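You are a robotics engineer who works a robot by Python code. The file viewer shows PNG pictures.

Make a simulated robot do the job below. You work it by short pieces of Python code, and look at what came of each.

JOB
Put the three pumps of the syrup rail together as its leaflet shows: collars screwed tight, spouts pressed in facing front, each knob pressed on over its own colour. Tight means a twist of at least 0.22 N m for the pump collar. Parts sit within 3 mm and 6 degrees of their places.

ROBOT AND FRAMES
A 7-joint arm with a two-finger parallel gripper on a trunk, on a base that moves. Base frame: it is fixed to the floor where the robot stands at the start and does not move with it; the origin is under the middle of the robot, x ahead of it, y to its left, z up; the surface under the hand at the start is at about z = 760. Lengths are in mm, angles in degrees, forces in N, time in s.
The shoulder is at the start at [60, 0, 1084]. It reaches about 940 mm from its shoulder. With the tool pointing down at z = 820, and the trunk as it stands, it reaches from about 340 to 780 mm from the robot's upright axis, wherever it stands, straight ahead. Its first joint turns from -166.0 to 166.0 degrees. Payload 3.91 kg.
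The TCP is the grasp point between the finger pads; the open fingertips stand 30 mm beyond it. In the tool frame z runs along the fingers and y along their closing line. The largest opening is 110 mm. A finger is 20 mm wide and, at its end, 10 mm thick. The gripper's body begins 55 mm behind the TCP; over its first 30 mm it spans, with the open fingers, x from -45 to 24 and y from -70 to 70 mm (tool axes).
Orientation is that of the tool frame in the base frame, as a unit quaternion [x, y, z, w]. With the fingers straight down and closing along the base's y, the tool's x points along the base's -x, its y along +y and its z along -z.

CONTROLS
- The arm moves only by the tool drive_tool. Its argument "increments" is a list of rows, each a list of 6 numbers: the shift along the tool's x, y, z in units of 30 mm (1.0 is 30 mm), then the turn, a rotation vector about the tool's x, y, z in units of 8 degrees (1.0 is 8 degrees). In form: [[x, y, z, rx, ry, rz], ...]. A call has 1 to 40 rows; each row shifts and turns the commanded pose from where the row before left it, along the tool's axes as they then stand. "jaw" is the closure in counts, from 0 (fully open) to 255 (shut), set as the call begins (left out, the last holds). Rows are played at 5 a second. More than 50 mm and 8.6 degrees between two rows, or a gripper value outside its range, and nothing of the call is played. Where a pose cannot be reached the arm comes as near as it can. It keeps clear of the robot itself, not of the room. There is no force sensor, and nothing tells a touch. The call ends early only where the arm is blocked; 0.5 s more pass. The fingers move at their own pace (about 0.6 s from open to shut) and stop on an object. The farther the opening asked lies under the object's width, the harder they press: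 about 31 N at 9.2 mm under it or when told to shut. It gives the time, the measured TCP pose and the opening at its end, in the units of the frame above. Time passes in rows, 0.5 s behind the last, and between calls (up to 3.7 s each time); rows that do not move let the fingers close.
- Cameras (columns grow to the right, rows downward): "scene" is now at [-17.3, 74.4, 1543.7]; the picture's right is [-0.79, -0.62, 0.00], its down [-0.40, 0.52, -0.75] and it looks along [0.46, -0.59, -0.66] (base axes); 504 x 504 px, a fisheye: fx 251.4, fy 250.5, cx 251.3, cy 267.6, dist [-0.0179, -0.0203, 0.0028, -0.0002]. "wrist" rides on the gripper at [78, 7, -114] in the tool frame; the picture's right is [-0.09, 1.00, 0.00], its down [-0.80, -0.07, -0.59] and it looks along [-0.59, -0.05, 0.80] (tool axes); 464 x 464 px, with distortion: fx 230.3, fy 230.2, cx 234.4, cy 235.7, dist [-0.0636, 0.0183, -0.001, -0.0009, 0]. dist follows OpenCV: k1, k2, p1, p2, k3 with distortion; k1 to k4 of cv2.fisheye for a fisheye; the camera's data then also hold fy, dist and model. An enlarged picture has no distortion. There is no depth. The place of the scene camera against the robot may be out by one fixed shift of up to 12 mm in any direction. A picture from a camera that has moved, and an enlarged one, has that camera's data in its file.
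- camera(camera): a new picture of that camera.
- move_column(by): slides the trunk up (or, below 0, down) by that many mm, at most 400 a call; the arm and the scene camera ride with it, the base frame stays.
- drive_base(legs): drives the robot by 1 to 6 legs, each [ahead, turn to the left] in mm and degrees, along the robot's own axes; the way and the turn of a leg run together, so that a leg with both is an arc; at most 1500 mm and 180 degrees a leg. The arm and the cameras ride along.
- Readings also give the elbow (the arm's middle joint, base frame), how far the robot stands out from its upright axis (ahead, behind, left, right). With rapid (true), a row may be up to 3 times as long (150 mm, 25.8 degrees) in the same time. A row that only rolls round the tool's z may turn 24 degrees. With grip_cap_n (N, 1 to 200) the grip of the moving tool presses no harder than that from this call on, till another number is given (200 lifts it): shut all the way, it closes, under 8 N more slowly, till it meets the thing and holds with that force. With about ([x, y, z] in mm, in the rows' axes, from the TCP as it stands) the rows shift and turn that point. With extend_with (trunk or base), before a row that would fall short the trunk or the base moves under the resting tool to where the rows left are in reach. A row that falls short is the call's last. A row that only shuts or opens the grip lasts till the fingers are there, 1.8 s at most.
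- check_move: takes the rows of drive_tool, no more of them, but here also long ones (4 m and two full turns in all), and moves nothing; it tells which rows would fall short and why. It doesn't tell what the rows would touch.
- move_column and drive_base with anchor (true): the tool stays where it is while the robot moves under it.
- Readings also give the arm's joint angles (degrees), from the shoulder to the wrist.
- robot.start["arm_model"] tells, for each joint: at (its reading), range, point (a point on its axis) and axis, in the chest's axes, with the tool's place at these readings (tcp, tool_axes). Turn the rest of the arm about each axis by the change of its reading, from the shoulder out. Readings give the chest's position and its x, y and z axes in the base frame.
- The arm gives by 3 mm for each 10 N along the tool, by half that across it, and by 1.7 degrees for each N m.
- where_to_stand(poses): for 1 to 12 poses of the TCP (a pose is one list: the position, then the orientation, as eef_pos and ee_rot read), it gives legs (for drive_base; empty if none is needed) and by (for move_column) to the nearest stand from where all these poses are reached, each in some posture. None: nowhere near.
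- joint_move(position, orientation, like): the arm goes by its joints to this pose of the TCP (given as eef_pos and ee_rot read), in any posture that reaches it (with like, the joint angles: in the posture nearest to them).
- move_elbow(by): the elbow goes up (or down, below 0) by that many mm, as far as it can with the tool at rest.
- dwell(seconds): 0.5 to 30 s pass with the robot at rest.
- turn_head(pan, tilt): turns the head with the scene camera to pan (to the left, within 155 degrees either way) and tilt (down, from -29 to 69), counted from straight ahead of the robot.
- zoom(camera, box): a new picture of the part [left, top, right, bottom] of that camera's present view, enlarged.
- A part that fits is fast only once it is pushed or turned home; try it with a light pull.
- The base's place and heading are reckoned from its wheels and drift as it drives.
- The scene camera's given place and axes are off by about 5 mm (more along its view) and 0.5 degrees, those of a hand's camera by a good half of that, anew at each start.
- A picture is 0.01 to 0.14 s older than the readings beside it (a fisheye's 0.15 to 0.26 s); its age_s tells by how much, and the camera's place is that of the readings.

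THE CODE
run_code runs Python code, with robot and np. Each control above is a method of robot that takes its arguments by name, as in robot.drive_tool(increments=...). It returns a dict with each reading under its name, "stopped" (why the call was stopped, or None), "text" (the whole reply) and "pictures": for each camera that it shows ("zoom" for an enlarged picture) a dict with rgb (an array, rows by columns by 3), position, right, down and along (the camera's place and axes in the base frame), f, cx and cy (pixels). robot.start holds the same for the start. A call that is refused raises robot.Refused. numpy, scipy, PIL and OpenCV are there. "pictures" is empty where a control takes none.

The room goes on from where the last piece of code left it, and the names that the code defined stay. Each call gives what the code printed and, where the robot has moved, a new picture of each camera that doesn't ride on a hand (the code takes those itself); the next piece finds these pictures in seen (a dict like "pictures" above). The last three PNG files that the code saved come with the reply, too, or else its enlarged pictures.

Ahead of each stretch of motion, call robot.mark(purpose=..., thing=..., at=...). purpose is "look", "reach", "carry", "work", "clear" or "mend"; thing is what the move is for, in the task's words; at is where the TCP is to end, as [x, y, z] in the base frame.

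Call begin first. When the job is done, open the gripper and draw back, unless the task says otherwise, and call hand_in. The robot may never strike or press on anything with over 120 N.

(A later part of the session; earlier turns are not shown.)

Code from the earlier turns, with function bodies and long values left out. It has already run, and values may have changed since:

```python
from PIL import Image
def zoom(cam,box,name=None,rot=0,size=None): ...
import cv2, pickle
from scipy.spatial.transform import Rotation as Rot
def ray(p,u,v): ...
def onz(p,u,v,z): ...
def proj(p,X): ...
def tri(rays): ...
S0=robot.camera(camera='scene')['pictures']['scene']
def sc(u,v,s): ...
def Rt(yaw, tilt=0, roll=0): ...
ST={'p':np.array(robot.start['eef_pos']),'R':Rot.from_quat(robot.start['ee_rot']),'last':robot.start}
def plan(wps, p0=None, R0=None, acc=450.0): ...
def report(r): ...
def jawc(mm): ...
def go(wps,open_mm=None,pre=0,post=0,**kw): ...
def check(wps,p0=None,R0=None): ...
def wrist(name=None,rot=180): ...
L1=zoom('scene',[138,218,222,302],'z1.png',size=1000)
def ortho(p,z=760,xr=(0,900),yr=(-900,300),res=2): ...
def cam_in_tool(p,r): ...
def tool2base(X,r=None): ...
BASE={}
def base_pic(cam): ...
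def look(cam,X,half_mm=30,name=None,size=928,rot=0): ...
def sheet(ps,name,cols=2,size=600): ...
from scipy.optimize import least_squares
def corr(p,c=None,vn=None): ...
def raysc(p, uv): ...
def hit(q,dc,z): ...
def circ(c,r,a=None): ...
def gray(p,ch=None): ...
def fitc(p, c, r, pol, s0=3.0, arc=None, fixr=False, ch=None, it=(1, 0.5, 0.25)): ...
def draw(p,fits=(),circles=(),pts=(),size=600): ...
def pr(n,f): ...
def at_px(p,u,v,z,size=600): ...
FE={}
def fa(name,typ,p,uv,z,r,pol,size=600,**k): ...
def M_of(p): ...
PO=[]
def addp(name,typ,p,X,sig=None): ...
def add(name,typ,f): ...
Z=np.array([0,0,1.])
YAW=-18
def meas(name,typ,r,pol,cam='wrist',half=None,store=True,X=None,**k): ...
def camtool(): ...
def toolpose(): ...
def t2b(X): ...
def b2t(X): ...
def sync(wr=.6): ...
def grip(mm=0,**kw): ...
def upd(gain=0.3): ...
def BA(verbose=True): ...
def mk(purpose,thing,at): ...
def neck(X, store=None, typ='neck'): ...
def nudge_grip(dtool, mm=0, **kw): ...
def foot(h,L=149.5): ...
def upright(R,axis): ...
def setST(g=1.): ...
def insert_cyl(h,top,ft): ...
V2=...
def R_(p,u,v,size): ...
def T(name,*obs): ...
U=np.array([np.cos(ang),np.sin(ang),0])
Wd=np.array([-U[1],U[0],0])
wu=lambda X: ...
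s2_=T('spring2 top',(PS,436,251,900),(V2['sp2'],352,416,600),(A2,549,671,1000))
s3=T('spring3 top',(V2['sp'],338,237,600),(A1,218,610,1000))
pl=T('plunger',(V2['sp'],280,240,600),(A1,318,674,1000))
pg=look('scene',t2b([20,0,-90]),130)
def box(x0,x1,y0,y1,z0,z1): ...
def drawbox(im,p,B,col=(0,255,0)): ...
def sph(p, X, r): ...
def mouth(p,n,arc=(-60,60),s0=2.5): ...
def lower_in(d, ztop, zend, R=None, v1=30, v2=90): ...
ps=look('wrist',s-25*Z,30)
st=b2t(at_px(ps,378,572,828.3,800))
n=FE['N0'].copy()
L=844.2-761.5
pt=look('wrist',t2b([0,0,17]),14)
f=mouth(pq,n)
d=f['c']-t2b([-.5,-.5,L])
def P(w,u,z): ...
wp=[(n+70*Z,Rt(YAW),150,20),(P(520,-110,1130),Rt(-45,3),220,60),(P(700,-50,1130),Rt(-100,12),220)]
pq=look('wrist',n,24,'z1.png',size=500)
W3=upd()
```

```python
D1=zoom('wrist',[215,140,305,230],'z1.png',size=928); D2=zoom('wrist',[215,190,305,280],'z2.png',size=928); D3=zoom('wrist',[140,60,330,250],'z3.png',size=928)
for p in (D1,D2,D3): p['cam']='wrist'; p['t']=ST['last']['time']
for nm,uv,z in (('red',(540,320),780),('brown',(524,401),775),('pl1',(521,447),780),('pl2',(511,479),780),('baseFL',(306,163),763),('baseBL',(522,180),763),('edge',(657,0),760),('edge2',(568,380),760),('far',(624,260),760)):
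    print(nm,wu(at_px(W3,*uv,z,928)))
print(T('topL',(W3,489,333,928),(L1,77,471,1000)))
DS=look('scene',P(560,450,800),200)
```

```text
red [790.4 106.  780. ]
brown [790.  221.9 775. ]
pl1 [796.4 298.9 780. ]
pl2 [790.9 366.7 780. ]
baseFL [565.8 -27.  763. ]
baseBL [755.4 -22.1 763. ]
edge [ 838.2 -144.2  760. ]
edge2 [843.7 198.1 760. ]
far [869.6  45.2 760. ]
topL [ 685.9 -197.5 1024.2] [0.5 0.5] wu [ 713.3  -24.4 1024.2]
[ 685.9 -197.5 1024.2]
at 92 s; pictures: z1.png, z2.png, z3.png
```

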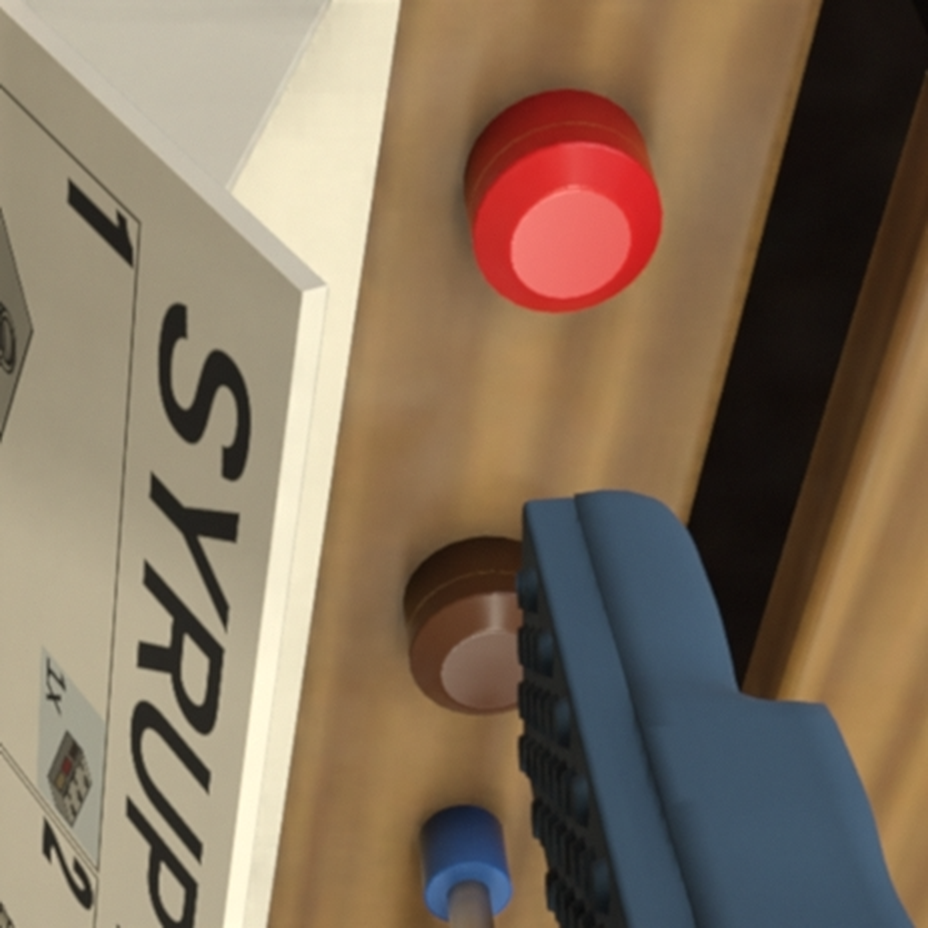

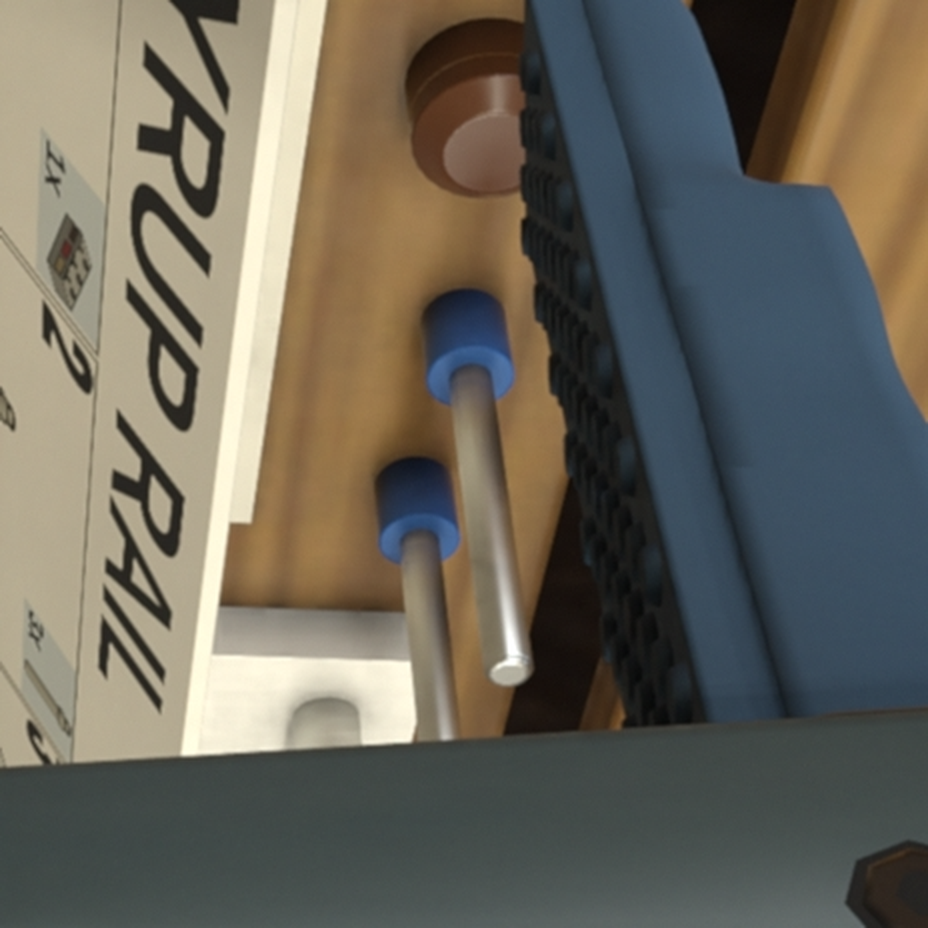

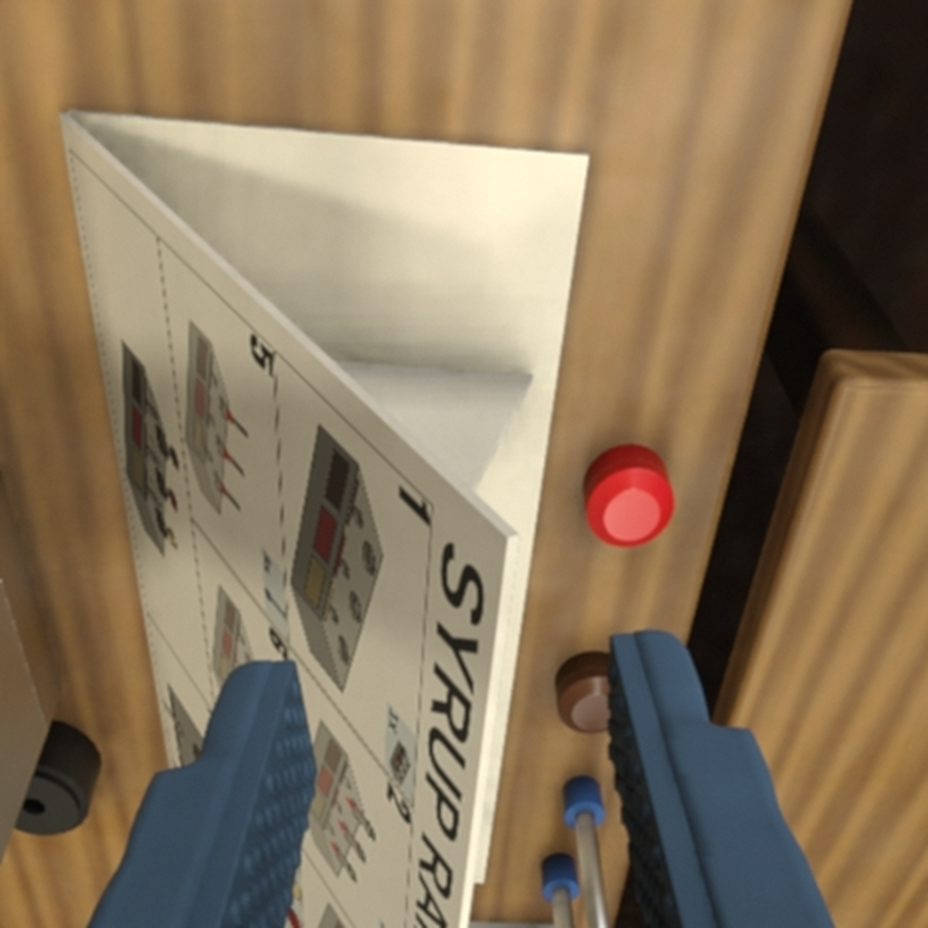

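```python
AM=robot.start['arm_model']; AX=np.array(AM['axis']); PT=np.array(AM['point']); Q0=np.array(AM['at']); RG=np.array(AM['range'])
def fk(q,chest=None):
    # returns per-link transforms (R,t) in chest frame, joint points, tcp and tool axes
    R=np.eye(3); t=np.zeros(3); Ts=[]; J=[]; A=[]
    for i in range(7):
        J.append(R@PT[i]+t); A.append(R@AX[i])
        Ri=Rot.from_rotvec(AX[i]/np.linalg.norm(AX[i])*np.radians(q[i]-Q0[i])).as_matrix()
        t=R@(PT[i]-Ri@PT[i])+t; R=R@Ri; Ts.append((R.copy(),t.copy()))
    tcp=R@np.array(AM['tcp'])+t; Rt_=R@np.array(AM['tool_axes']).T
    J=np.array(J); A=np.array(A)
    if chest is not None:
        c,C=chest; J=J@C.T+c; A=A@C.T; tcp=C@tcp+c; Rt_=C@Rt_
    return J,A,tcp,Rt_
def chest(r=None):
    r=r or ST['last']; return np.array(r['chest position']),np.array(r['chest axes']).T
J,A,tcp,Rm=fk(ST['last']['joint angles'],chest()); print(J,tcp,ST['last']['eef_pos'],ST['last']['elbow'])
def skel(p,J,A,tcp,size=1000,rs=(40,50,60)):
    im=draw(p,size=size); k=size/p['rgb'].shape[0]; q=corr(p)
    Tt=lambda X:((np.atleast_2d(proj(q,X))+.5)*k-.5).round().astype(np.int32)
    cv2.polylines(im,[Tt(np.vstack([J[1:],tcp]))],False,(255,0,0),1,cv2.LINE_AA)
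    for X in (J[5],J[5]*.75+J[3]*.25,J[5]*.5+J[3]*.5):
        for r_ in rs: cv2.polylines(im,[Tt(sph(p,X,r_))],False,(0,255,0),1,cv2.LINE_AA)
    return im
pa=look('scene',J[5]*.8+J[3]*.2,170); Image.fromarray(skel(pa,J,A,tcp)).save('z1.png')
J2,A2_,tcp2,_=fk([42.2,26.6,43.4,123.7,-28.8,39.7,39.0],chest()); Image.fromarray(skel(pg,J2,A2_,tcp2)).save('z2.png')
```

```text
[[  60.9   -0.4  924.2]
 [  60.9   -0.4 1084.2]
 [ 134.9  -33.7 1164.2]
 [ 336.2 -104.9 1327.2]
 [ 450.5 -121.4 1352.5]
 [ 687.4 -129.5 1330.8]
 [ 685.2 -143.7 1262.3]] [ 680.9 -171.2 1130.2] [680.5, -171.6, 1130.7] [337.6, -103.6, 1325.1]
at 92 s; pictures: z1.png, z2.png
```

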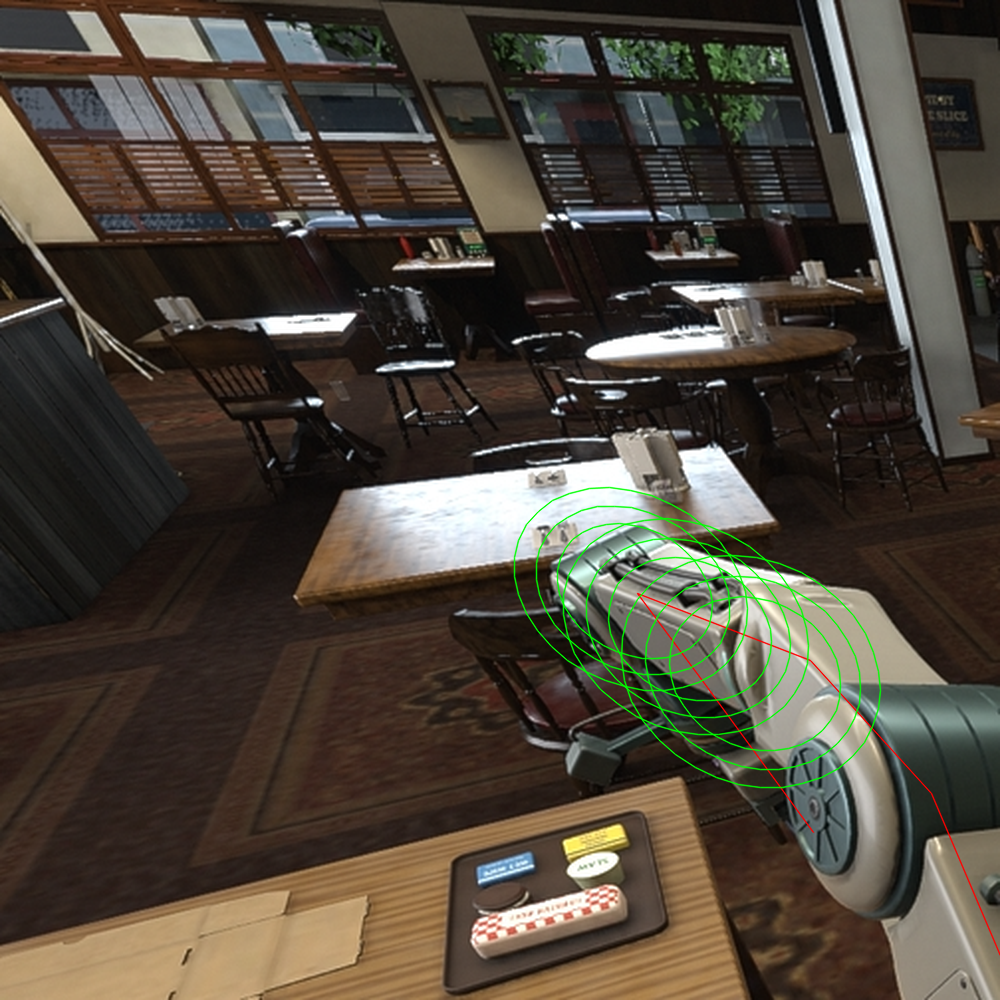

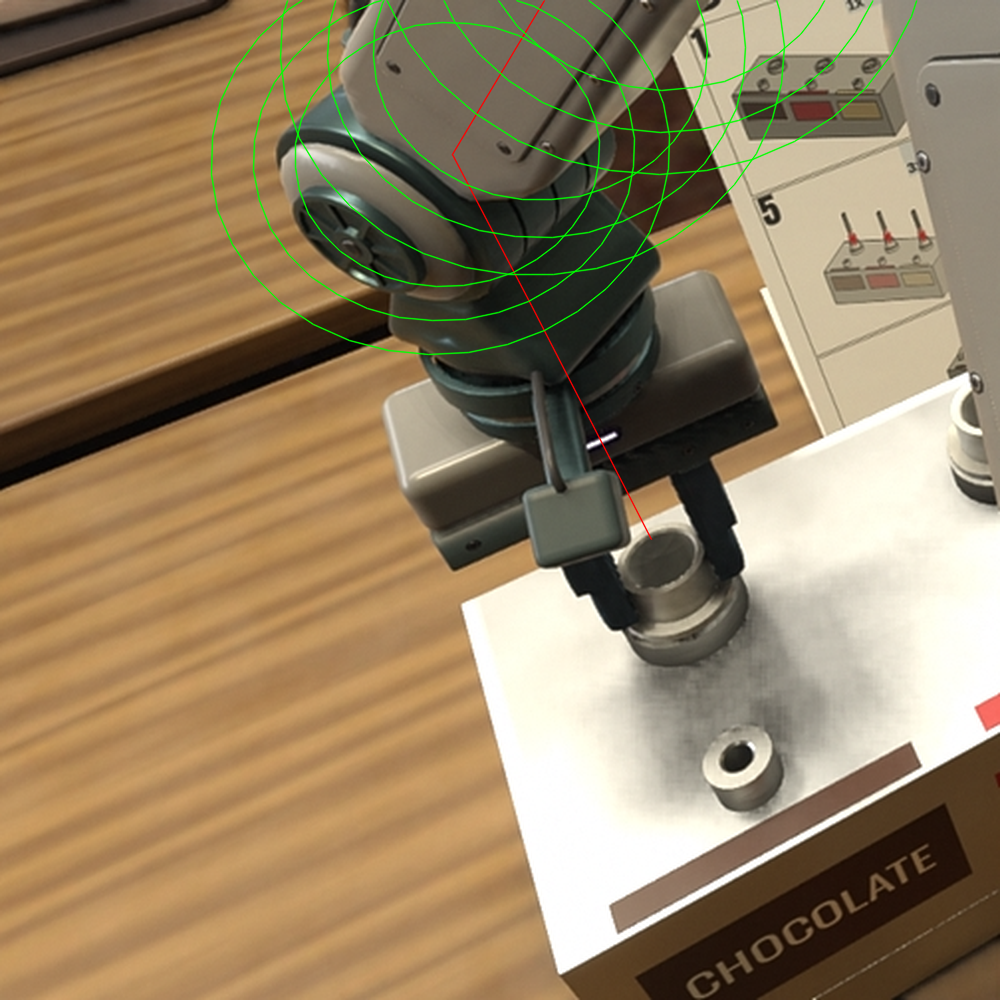

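```python
for nm,uv,z in (('strutBack',(530,372),763),('strutFront',(345,362),763),):
    print(nm,wu(at_px(D3,*uv,z,928)))
o,d=R_(D3,478,494,928); u0=wu(at_px(D3,530,372,763,928))[1]; print('strut edge',wu(o+d*(u0-o@U)/(d@U)))
print('baseBR',wu(at_px(D2,251,522,763,928)))
LA,LB,LC=P(566,-27,762),P(555,391,762),P(715,-24,1025)
e1=(LB-LA); l1=np.linalg.norm(e1); e1/=l1; e2=(LC-LA)-e1*((LC-LA)@e1); l2=np.linalg.norm(e2); e2/=l2
def dleaf(X):
    X=np.atleast_2d(X)-LA; a=np.clip(X@e1,0,l1); b=np.clip(X@e2,0,l2); return np.linalg.norm(X-np.outer(a,e1)-np.outer(b,e2),axis=1)
def stand(w,u,hd,z=1084.5): return P(w,u,z),Rot.from_euler('z',hd,degrees=True).as_matrix()
def ik(p,R,ch,q3,q0=None):
    Rm=R.as_matrix(); idx=[0,1,3,4,5,6]
    if q0 is None:
        dl=ch[1].T@(p-ch[0])-[60,0,0]; az=np.degrees(np.arctan2(dl[1],dl[0])); ty=ch[1].T@R.apply([-1,0,0]); 
        q0=np.array([-az+.6*q3,45,q3,70,-.6*q3,65,(az-np.degrees(np.arctan2(ty[1],ty[0]))+180)%360-180])
    def f(x):
        q=np.array(q0,float); q[idx]=x; q[2]=q3; J,A,t,M=fk(q,ch); return np.r_[t-p,200*Rot.from_matrix(M@Rm.T).as_rotvec()]
    s=least_squares(f,np.clip(np.array(q0,float)[idx],RG[idx,0]+.1,RG[idx,1]-.1),bounds=(RG[idx,0],RG[idx,1]),max_nfev=40); q=np.array(q0,float); q[idx]=s.x; q[2]=q3
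    return q,np.linalg.norm(s.fun)
def clear(q,ch):
    J,A,t,M=fk(q,ch); s=np.linspace(0,1,15)[:,None]
    fore=dleaf(J[5]+(J[4]-J[5])*s).min()-43; wr=dleaf(J[5]).min()-52; hand=dleaf(J[5]+(J[6]-J[5])*s*1.6).min()-48
    cam=dleaf(t+box(70,100,-12,26,-110,-145)@M.T).min(); el=dleaf(J[3]).min()-65
    return np.array([fore,wr,hand,cam,el])
KR=P(790,106,773); KB=P(795,222,773)
for w0,u0,zc in ((100,300,1165),(140,300,1165),(140,380,1165),(170,380,1165),(140,200,1165),(140,300,1084)):
    ch=stand(w0,u0,-18,zc); print('stand',w0,u0,zc)
    for K in (KR,KB):
        out=[]
        for tilt in (0,-10,-15,-20,-28):
            R=Rt(-18,tilt); p=K-R.apply([0,0,22]); q,e=ik(p,R,ch,0); out.append('%d:%s'%(tilt,'%.0f(q4 %.0f)'%(clear(q,ch).min(),q[3]) if e<.5 else 'no'))
        print('  ',out)
```

```text
strutBack [742.2  58.2 763. ]
strutFront [663.6  57.7 763. ]
strut edge [717.1  58.2 864. ]
baseBR [746.2 394.9 763. ]
stand 100 300 1165
   ['0:-5(q4 56)', '-10:-1(q4 36)', '-15:no', '-20:no', '-28:no']
   ['0:5(q4 63)', '-10:14(q4 47)', '-15:7(q4 35)', '-20:no', '-28:no']
stand 140 300 1165
   ['0:4(q4 70)', '-10:21(q4 56)', '-15:21(q4 47)', '-20:13(q4 36)', '-28:no']
   ['0:14(q4 76)', '-10:32(q4 63)', '-15:35(q4 56)', '-20:31(q4 47)', '-28:-3(q4 21)']
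stand 140 380 1165
   ['0:-0(q4 60)', '-10:9(q4 43)', '-15:1(q4 29)', '-20:no', '-28:no']
   ['0:12(q4 71)', '-10:28(q4 58)', '-15:28(q4 50)', '-20:21(q4 39)', '-28:no']
stand 170 380 1165
   ['0:6(q4 69)', '-10:23(q4 56)', '-15:25(q4 48)', '-20:18(q4 37)', '-28:no']
   ['0:18(q4 80)', '-10:38(q4 68)', '-15:43(q4 61)', '-20:44(q4 54)', '-28:28(q4 37)']
stand 140 200 1165
   ['0:8(q4 77)', '-10:27(q4 64)', '-15:31(q4 57)', '-20:29(q4 48)', '-28:1(q4 26)']
   ['0:15(q4 77)', '-10:33(q4 65)', '-15:36(q4 57)', '-20:33(q4 49)', '-28:7(q4 27)']
stand 140 300 1084
   ['0:-1(q4 75)', '-10:14(q4 62)', '-15:15(q4 55)', '-20:10(q4 46)', '-28:-26(q4 21)']
   ['0:8(q4 81)', '-10:25(q4 69)', '-15:27(q4 62)', '-20:24(q4 54)', '-28:6(q4 38)']
at 92 s; pictures: none, as the robot has not moved
```

```python
E1=zoom('scene',[270,295,380,405],None); 
g=(255*(E1['rgb']/255.)**.5).astype(np.uint8); 
im=draw(dict(E1,rgb=g,cam='scene',t=0.),size=1000); E1['cam']='scene'; E1['t']=91.9
for w_,u_ in ((228,620),):
    uv=((proj(corr(E1),[P(w_,u_,760),P(w_,u_,0)])+.5)*1000/504).astype(int); cv2.line(im,tuple(int(x) for x in uv[0]),tuple(int(x) for x in uv[1]),(0,255,0),1)
Image.fromarray(im).save('z1.png')
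Wb=BASE[('wrist',61.0)]; Image.fromarray((255*(Wb['rgb'][:150]/255.)**.6).astype(np.uint8)).resize((1392,450),Image.LANCZOS).save('z2.png')
for z in (200,250,300,350):
    print(z,[onz(Wb,*sc(u,v,.5),z) for u,v in ((570,0),(597,140),(625,0),(645,135),(800,125),(928,65))])
E2=zoom('scene',[40,395,250,503],None); Image.fromarray((255*(E2['rgb']/255.)**.55).astype(np.uint8)).resize((900,900)).save('z3.png')
```

```text
200 [array([  16.4, -237.3,  200. ]), array([ 157.2, -243. ,  200. ]), array([  40.3, -179.7,  200. ]), array([ 175.2, -184.3,  200. ]), array([239.2,   3.9, 200. ]), array([237.1, 147.1, 200. ])]
250 [array([  22.4, -248.5,  250. ]), array([ 153.2, -253.8,  250. ]), array([  44.6, -195. ,  250. ]), array([ 170. , -199.2,  250. ]), array([229.5, -24.3, 250. ]), array([227.6, 108.9, 250. ])]
300 [array([  28.3, -259.8,  300. ]), array([ 149.3, -264.7,  300. ]), array([  48.8, -210.3,  300. ]), array([ 164.7, -214.2,  300. ]), array([219.8, -52.4, 300. ]), array([218. ,  70.7, 300. ])]
350 [array([  34.2, -271. ,  350. ]), array([ 145.3, -275.5,  350. ]), array([  53. , -225.6,  350. ]), array([ 159.5, -229.2,  350. ]), array([210.1, -80.6, 350. ]), array([208.4,  32.5, 350. ])]
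at 92 s; pictures: z1.png, z2.png, z3.png
```

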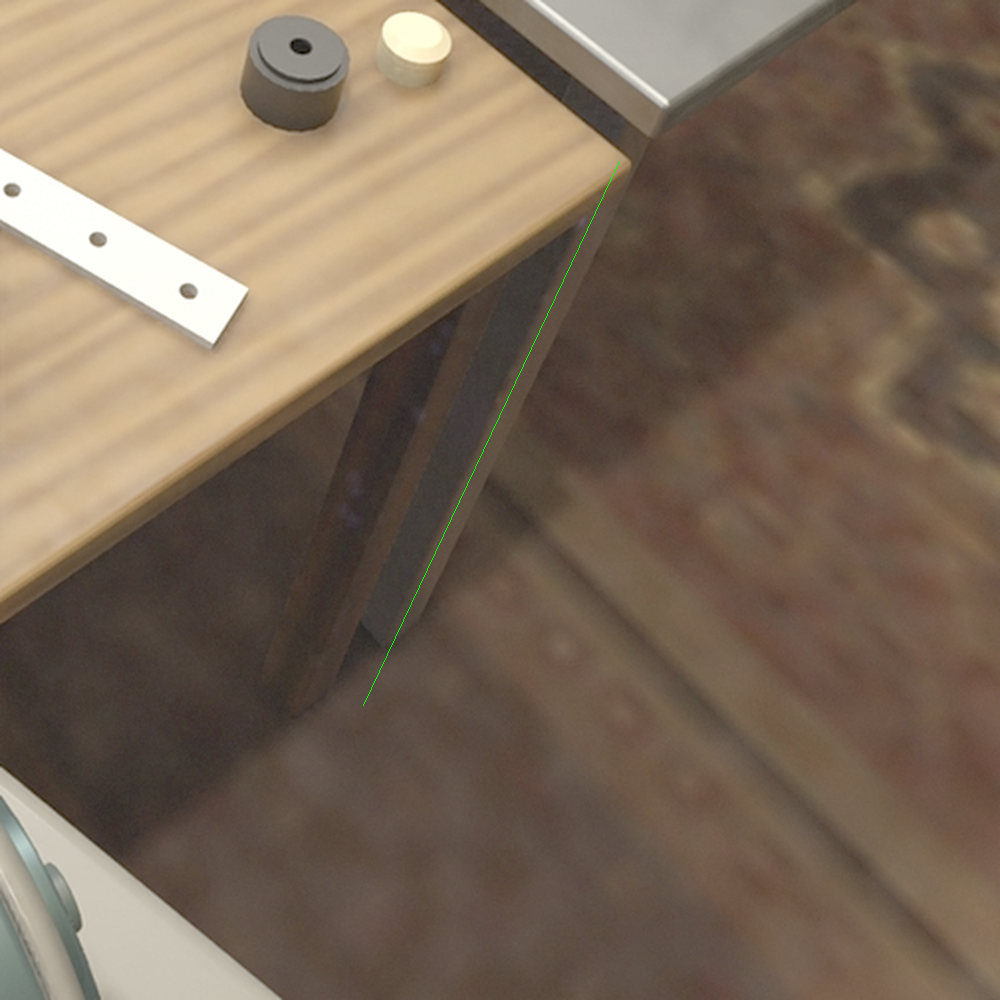

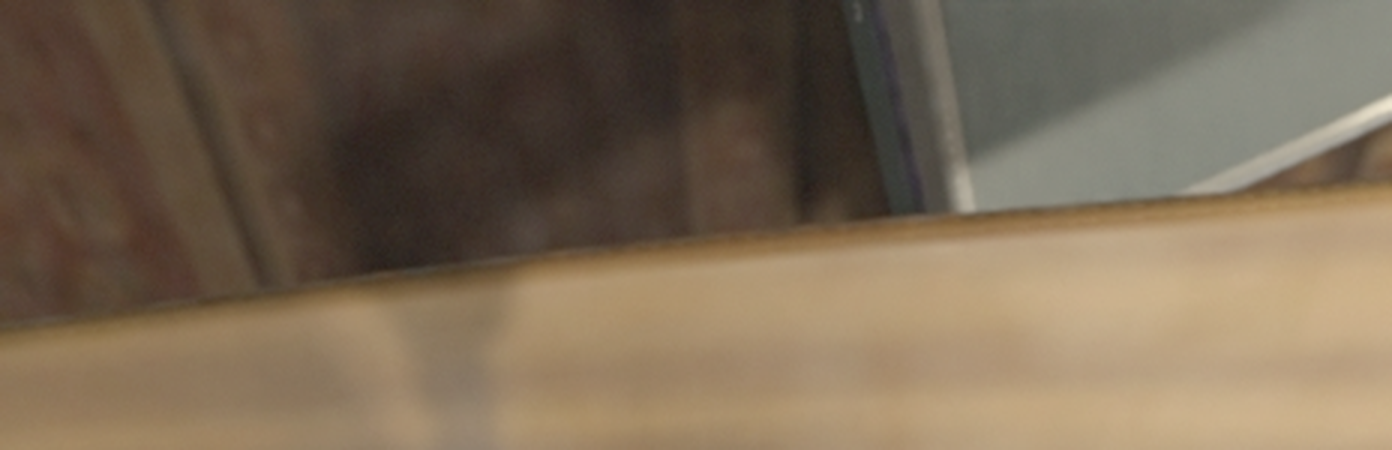

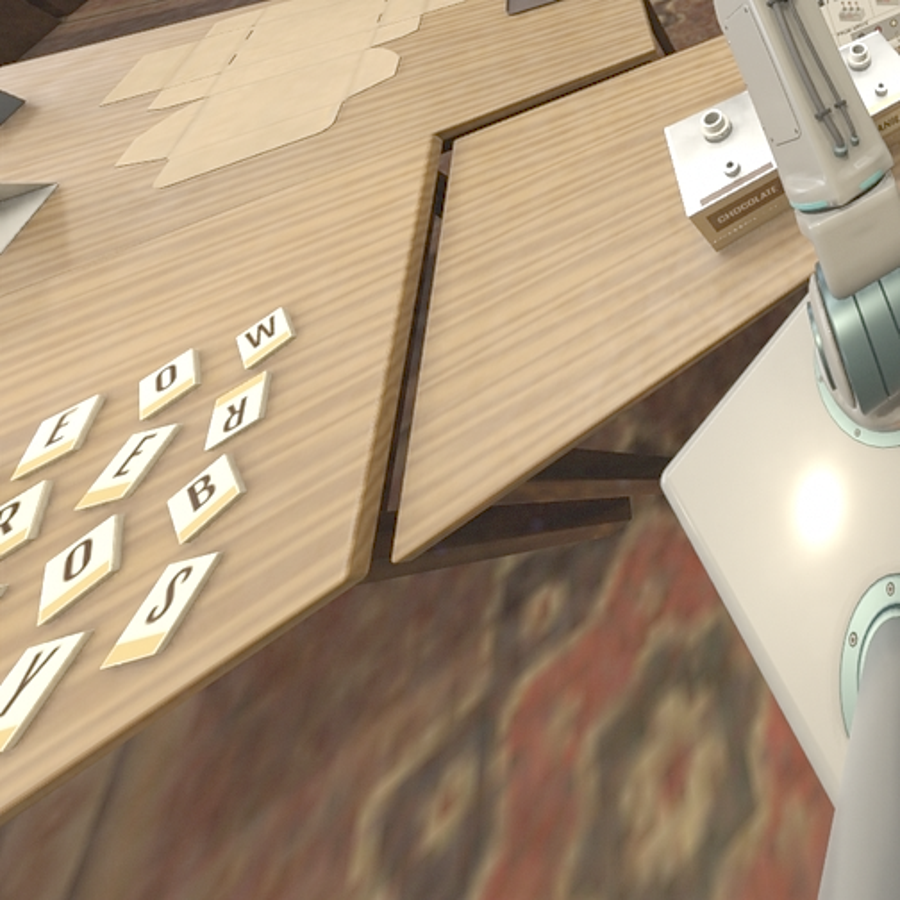

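```python
for uv in ((292,720),(262,692),(335,680),(385,652),(424,615)): print(uv,wu(at_px(E1,*uv,0,1000)))
print('bin',[wu(onz(corr(S0),*sc(u,v,.5),0)) for u,v in ((935,730),(965,770))])
for nm,p in (('spring3',P(718,587,844)),('pl3',P(782,586,900))): pass
```

```text
(292, 720) [252.9 559.8   0. ]
(262, 692) [284.1 554.1   0. ]
(335, 680) [256.4 614.3   0. ]
(385, 652) [249.2 668.3   0. ]
(424, 615) [252.8 721.5   0. ]
bin [array([-664.3, 1776.7,    0. ]), array([-946.3, 1736.2,    0. ])]
at 92 s; pictures: none, as the robot has not moved
```

```python
def poly_d(A,B):
    def sd(P_,Q):
        best=1e9
        for i in range(len(Q)):
            a,b=Q[i],Q[(i+1)%len(Q)]; t=np.clip((P_-a)@(b-a)/((b-a)@(b-a)),0,1); best=min(best,np.linalg.norm(P_-a-np.outer(t,b-a),axis=1).min())
        return best
    ins=any(cv2.pointPolygonTest(B.astype(np.float32),tuple(map(float,a)),False)>=0 for a in A) or any(cv2.pointPolygonTest(A.astype(np.float32),tuple(map(float,b)),False)>=0 for b in B)
    return (-1 if ins else 1)*min(sd(A,B),sd(B,A))
rect=lambda a,b,c,d:np.array([[a,c],[b,c],[b,d],[a,d]],float)
WU=lambda Q:np.array([P(w,u,0)[:2] for w,u in Q])
LEG=WU(rect(253,298,557,605)); RAIL=WU(rect(337.5,507,-182,238.5))
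def simlegs(legs,x=2.6,y=.4,h=-.2):
    m=[1e9,1e9]
    for a,t in legs:
        for i in range(40):
            hm=np.radians(h+t/80); x+=a/40*np.cos(hm); y+=a/40*np.sin(hm); h+=t/40
            R2=Rot.from_euler('z',h,degrees=True).as_matrix()[:2,:2]
            m[0]=min(m[0],poly_d(rect(-250,250,-258,258)@R2.T+[x,y],LEG)); m[1]=min(m[1],poly_d(rect(-130,172,-130,228)@R2.T+[x,y],RAIL))
    print(legs,'end wu',wu(np.array([x,y,0])),round(h,1),'leg,rail clearance',np.round(m))
simlegs([[0,-107.8],[215,0],[70,90]]); simlegs([[0,-113],[200,0],[100,95.2]]); simlegs([[-40,-107.8],[200,0],[110,90]]); simlegs([[-30,-107.8],[205,0],[95,90]])
o,d=R_(V2['sp'],284,129,600); t=((pl-o)[:2]@d[:2])/(d[:2]@d[:2]); print('rod top',o+d*t)
ch=stand(45,260,-18)
for nm,p,R in (('s3',P(718,587,844),Rt(-18)),('pl3',P(782,586,905),Rt(-40,14)),('pl3',P(782,586,1000),Rt(-40,14)),('pl1',P(796,299,905),Rt(-108)),('pl1 up',P(796,299,1180),Rt(-108)),('pl2',P(791,367,905),Rt(72)),('S2',P(371,164,990),Rt(-18)),('k1',P(368,497,805),Rt(-18)),('sp',P(750,470,850),Rt(72)),('N0',P(453,-106,1100),Rt(-18))):
    q,e=ik(p,R,ch,0); print(nm,q,round(e,1),clear(q,ch))
```

```text
[[0, -107.8], [215, 0], [70, 90]] end wu [ 47.  258.4   0. ] -18.0 leg,rail clearance [ 8. 39.]
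[[0, -113], [200, 0], [100, 95.2]] end wu [ 44.3 263.6   0. ] -18.0 leg,rail clearance [ 7. 50.]
[[-40, -107.8], [200, 0], [110, 90]] end wu [ 44.7 248.6   0. ] -18.0 leg,rail clearance [20. 59.]
[[-30, -107.8], [205, 0], [95, 90]] end wu [ 42.1 249.1   0. ] -18.0 leg,rail clearance [20. 55.]
rod top [ 563.6 -798.4  884.6]
s3 [ 28.1  69.5   0.   49.   -0.   61.5 -28.1] 0.0 [134.4 142.1 144.6 167.8 252.9]
pl3 [26.  66.6  0.  45.6  1.2 53.8 -4.6] 0.0 [137.4 140.4 136.8 121.2 260. ]
pl3 [26.  61.4  0.  40.4  1.1 64.2 -4.3] 0.0 [194.9 195.1 154.2 136.4 286.9]
pl1 [ 3.3 63.7  0.  50.5 -0.  65.8 86.8] 0.0 [ 71.3  71.4  41.5  75.5 247.6]
pl1 up [  3.2  60.5   0.   11.9  -0.  104.6  86.8] 15.0 [274.9 310.  206.7 266.2 266.1]
pl2 [  8.9  64.2   0.   49.4  -0.   66.3 -98.9] 0.0 [ 69.8  69.1  38.3  74.8 246.9]
S2 [-19.8   2.4   0.  143.2  -0.   34.4  19.8] 0.0 [335.7 326.7 275.5 392.5 639.4]
k1 [ 42.   39.8   0.  132.9  -0.    7.3 -42. ] 0.0 [260.4 251.4 204.8 309.5 451.6]
sp [  18.1   65.5    0.    56.5   -0.    58.1 -108. ] 0.0 [ 40.8  41.   40.1 148.8 249.7]
N0 [-46.4  21.4   0.   94.6  -0.   64.   46.4] 0.0 [349.3 340.3 274.1 386.6 564. ]
at 92 s; pictures: none, as the robot has not moved
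```

```python
mk('reach','spring',P(718,587,844))
r=go([([470,-130,1130],Rt(-30),220)])
W=upd()
Rrob=lambda r:Rot.from_euler('z',r['robot x, y, heading'][2],degrees=True)
def carry_ST(r0,r1):
    a,b=r0['robot x, y, heading'],r1['robot x, y, heading']; D=Rrob(r1)*Rrob(r0).inv()
    ST['p']=D.apply(ST['p']-np.r_[a[:2],0])+np.r_[b[:2],0]; ST['R']=D*ST['R']
r0=ST['last']
r=robot.drive_base(legs=[[-30,-107.8],[205,0],[95,90]]); carry_ST(r0,r); report(r); print(r['text']); print(wu(np.r_[r['robot x, y, heading'][:2],0]))
W=upd(); Image.fromarray(W['rgb']).resize((928,928),Image.LANCZOS).save('w.png')
```

```text
t 94.9 pos [ 471.1 -130.3 1129.8] err [ 1.1 -0.3 -0.2] roterr [ 0.03  0.11 -0.13] open 44.0 stop None q [63.1, 14.5, 53.3, 106.3, -12.8, 65.5, 24.9]
  cam err [ 1.6  1.2 -0.9] [ 0.02 -0.04 -0.18]
t 104.8 pos [ 360.4 -533.9 1129.1] err [ 4.3 -1.3 -0.7] roterr [-0.07  0.14 -0.34] open 44.0 stop None q [62.9, 14.5, 53.1, 106.2, -12.8, 65.6, 24.9]
time: 104.8
eef_pos: [360.4, -533.9, 1129.1]
ee_rot: [0.416, 0.909, -0.001, -0.001]
opening: 44.0
joint angles: [62.9, 14.5, 53.1, 106.2, -12.8, 65.6, 24.9]
elbow: [60.2, -386.7, 1443.5]
trunk travel left (down, up): [-529.0, 81.0]
robot x, y, heading: [-44.8, -258.5, -19.0]
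stands out: [520.0, 252.0, 258.0, 258.0]
chest position: [-43.8, -257.9, 1084.5]
chest axes: [[0.9462, -0.3237, 0.0001], [0.3237, 0.9462, 0.0002], [-0.0001, -0.0001, 1.0]]
head pan, tilt: [-52.0, 41.0]
[ 37.4 259.7   0. ]
  cam err [ 5.  -0.4  0.9] [ 0.02  0.04 -0.19]
at 105 s; pictures: scene, w.png
```

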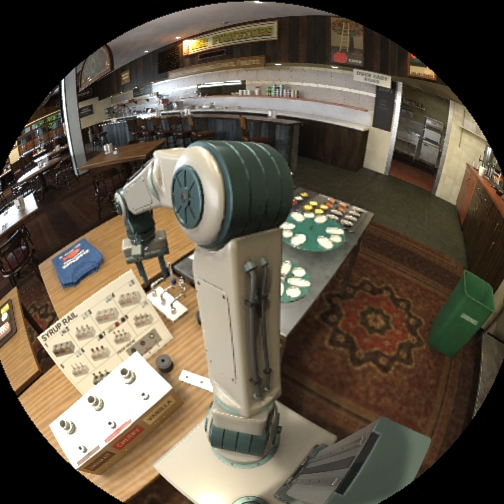

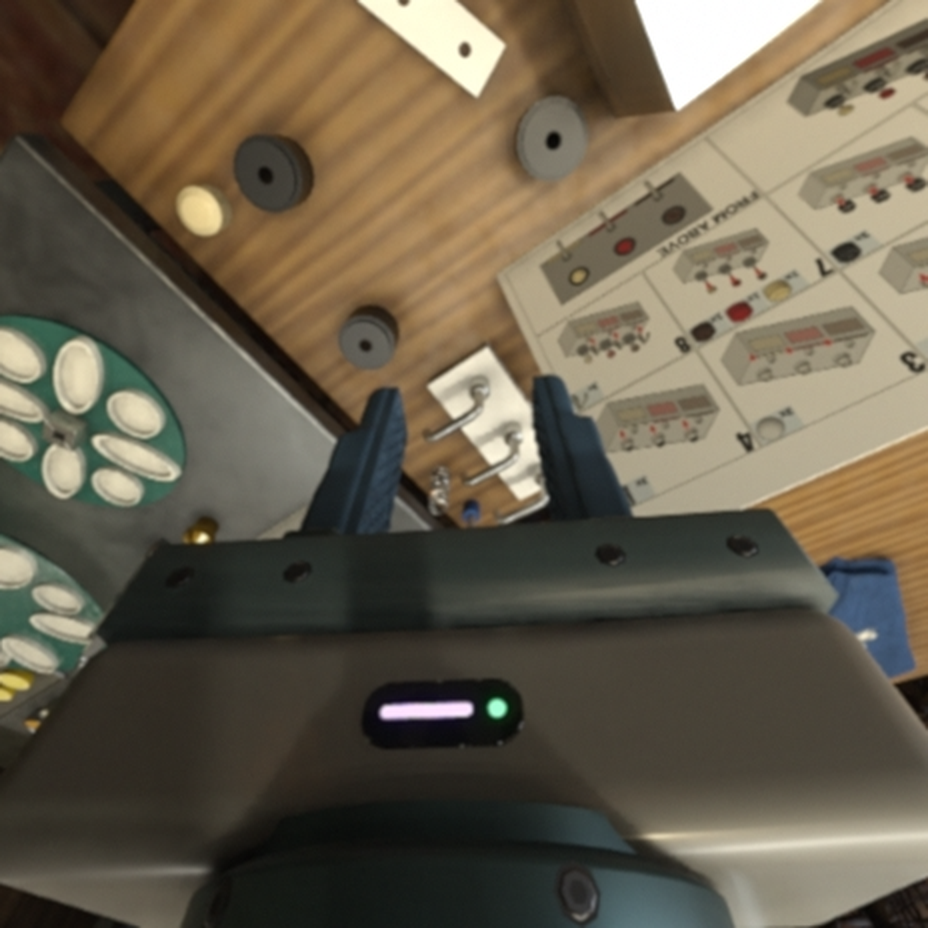

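```python
ST['p']=toolpose()[0]*.5+.5*np.array(ST['last']['eef_pos']); ST['R']=toolpose()[1]
ims=[draw(look('wrist',FE[n],40),circles=[(FE[n],6.3)],size=450) for n in('k1','k2','k3')]
ims+=[draw(look('scene',FE[n],40),circles=[(FE[n],6.2),(FE['N'+n[1]],12.3)],size=450) for n in('S0','S1','S2')]
sheet(ims,'z1.png',3,450)
```

```text
at 105 s; pictures: z1.png
```

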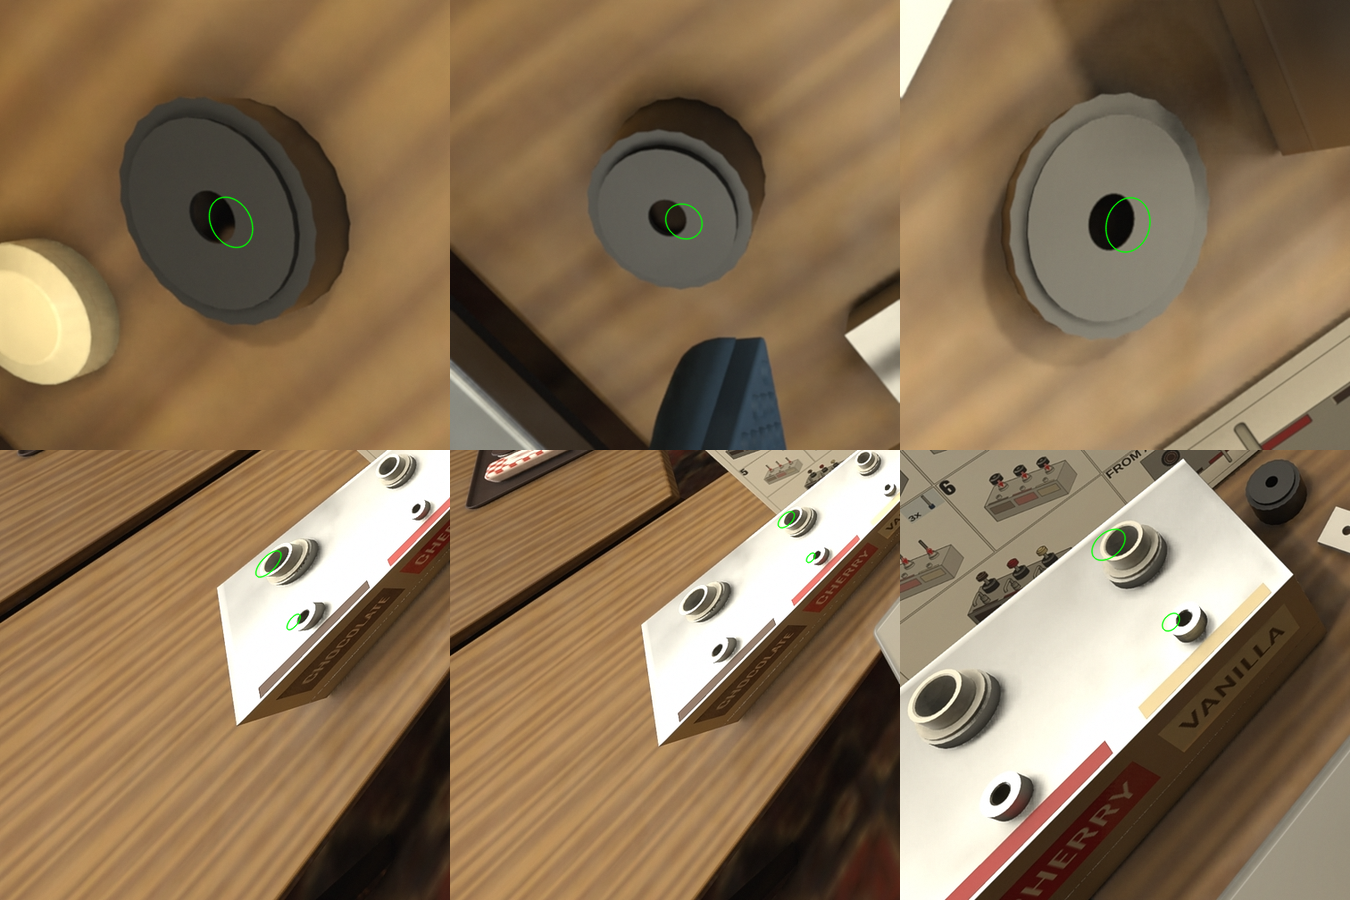

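```python
new={}
for n,uv in (('k1',(212,217)),('k2',(217,218)),('k3',(211,222))):
    p=look('wrist',FE[n],40); new[n]=fitc(p,at_px(p,*uv,FE[n][2],450),6.3,1,2); pr(n,new[n]); print('   d',new[n]['c']-FE[n])
p=look('scene',FE['S2'],40)
for n,uv,r_ in (('S2',(284,168),6.2),('N2',(224,92),12.3),('S1',(102,343),6.2),('N1',(34,253),12.3)):
    new[n]=fitc(p,at_px(p,*uv,FE[n][2],450),r_,1,2); pr(n,new[n]); print('   d',new[n]['c']-FE[n])
p=look('scene',FE['S0'],40)
for n,uv,r_ in (('S0',(304,167),6.2),('N0',(278,108),12.3)):
    new[n]=fitc(p,at_px(p,*uv,FE[n][2],450),r_,1,2); pr(n,new[n]); print('   d',new[n]['c']-FE[n])
def rigid(A,B):
    a,b=A[:,:2].mean(0),B[:,:2].mean(0); Hh=(A[:,:2]-a).T@(B[:,:2]-b); th=np.arctan2(Hh[0,1]-Hh[1,0],Hh[0,0]+Hh[1,1])
    R=Rot.from_euler('z',th); t=np.r_[b,0]-R.apply(np.r_[a,0]); print('rot',np.degrees(th),'res',np.round(R.apply(A)+t-B,1)[:,:2].tolist()); return R,t
ns=list(new); Rg,tg=rigid(np.array([FE[n] for n in ns]),np.array([new[n]['c'] for n in ns]))
```

```text
k1 [ 191.45 -589.14  800.58] r 6.57 rms 0.04 n 72
   d [-5. -2.  0.]
k2 [ 331.24 -671.23  800.58] r 6.53 rms 0.02 n 72
   d [-5.3 -2.3  0. ]
k3 [ 369.12 -432.19  800.58] r 6.53 rms 0.02 n 72
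   d [-4.3 -2.3  0. ]
S2 [ 294.23 -276.2   926.57] r 5.92 rms 0.05 n 66
   d [-7.8 -5.7  0. ]
N2 [ 372.51 -302.77  945.36] r 12.32 rms 0.02 n 72
   d [-7.9 -6.   0. ]
S1 [ 336.4  -148.32  926.57] r 5.99 rms 0.05 n 68
   d [-7.3 -6.3  0. ]
N1 [ 412.67 -170.56  944.76] r 12.63 rms 0.13 n 12
   d [-10.3  -2.5   0. ]
S0 [378.63 -20.62 926.57] r 5.71 rms 0.02 n 72
   d [-6.8 -6.8  0. ]
N0 [457.62 -46.3  945.1 ] r 12.11 rms 0.02 n 72
   d [-5.2 -6.4  0. ]
rot 0.13263586051013385 res [[-0.9, -2.8], [-0.5, -2.2], [-2.0, -2.1], [1.0, 1.1], [1.3, 1.6], [0.3, 1.8], [3.4, -1.8], [-0.5, 2.4], [-2.0, 2.2]]
at 105 s; pictures: 263_zoom.png, 264_zoom.png, 265_zoom.png
```

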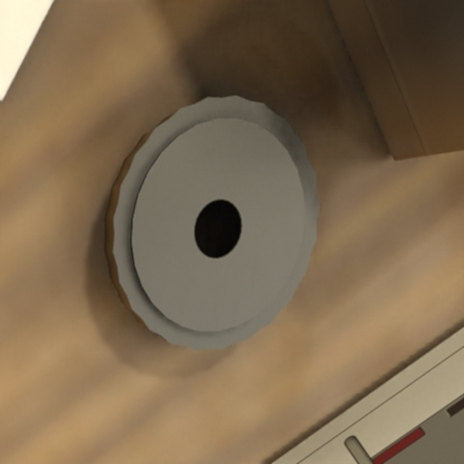

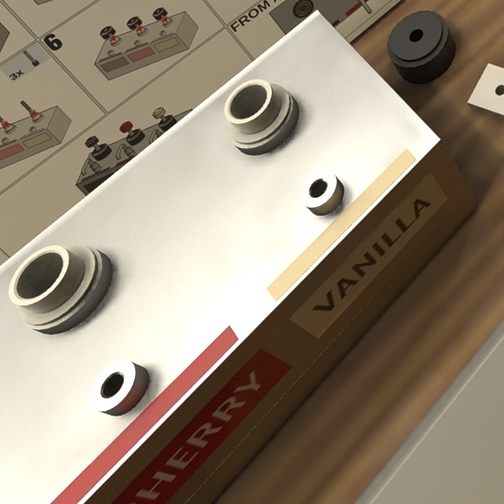

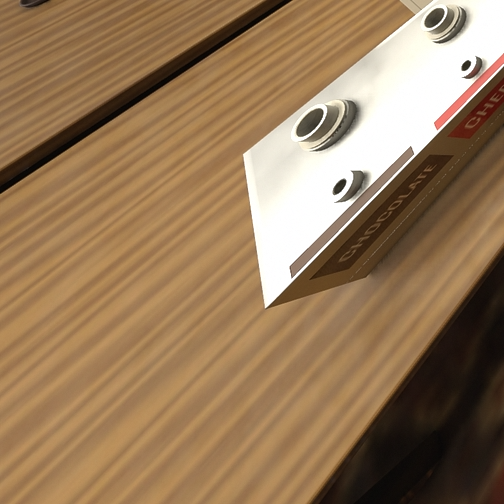

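```python
ns=['k1','k2','k3']; Rg,tg=rigid(np.array([FE[n] for n in ns]),np.array([new[n]['c'] for n in ns]))
EPOCHS=[]; ORG=np.zeros(3)
_corr0=corr
def corr(p,c=None,vn=None):
    q=_corr0(p,c,vn)
    for t_,R_e,t_e in EPOCHS:
        if p['t']<t_:
            q['position']=R_e.apply(q['position'])+t_e
            for k in('right','down','along'): q[k]=R_e.apply(q[k])
    return q
def P(w,u,z): return ORG+w*Wd+u*U+z*Z
wu=lambda X:np.array([(X-ORG)@Wd,(X-ORG)@U,X[2]])
def rebase(Rg,tg):
    global ORG,Wd,U,YAW,LA,e1,e2
    EPOCHS.append((ST['last']['time']-.05,Rg,tg))
    for n in FE: FE[n]=Rg.apply(FE[n])+tg
    ORG=Rg.apply(ORG)+tg; Wd=Rg.apply(Wd); U=Rg.apply(U); YAW=float(np.degrees(np.arctan2(Wd[1],Wd[0])))
    LA=Rg.apply(LA)+tg; e1=Rg.apply(e1); e2=Rg.apply(e2)
FE['s3']=s3.copy(); FE['p3']=np.r_[pl[:2],884.6]
FE['p1']=P(796,299,884.6); FE['p2']=P(791,367,884.6)
rebase(Rg,tg); PO_OLD=PO; PO=[]
print(YAW,wu(np.r_[ST['last']['robot x, y, heading'][:2],0]))
for n in('S0','S1','S2','N0','N2'): print(n,new[n]['c']-FE[n])
G1=look('wrist',P(710,520,810),110,'z1.png',size=1000); G2=look('scene',P(710,520,810),110,'z2.png',size=1000)
```

```text
rot -0.17841592562568276 res [[0.1, 0.2], [0.1, -0.0], [-0.1, -0.1]]
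-18.19842576069105 [ 40.7 257.4   0. ]
S0 [-3.6 -4.3 -0. ]
S1 [-3.8 -3.9 -0. ]
S2 [-3.8 -3.5 -0. ]
N0 [-2.  -3.7 -0. ]
N2 [-3.9 -3.6 -0. ]
at 105 s; pictures: z1.png, z2.png
```

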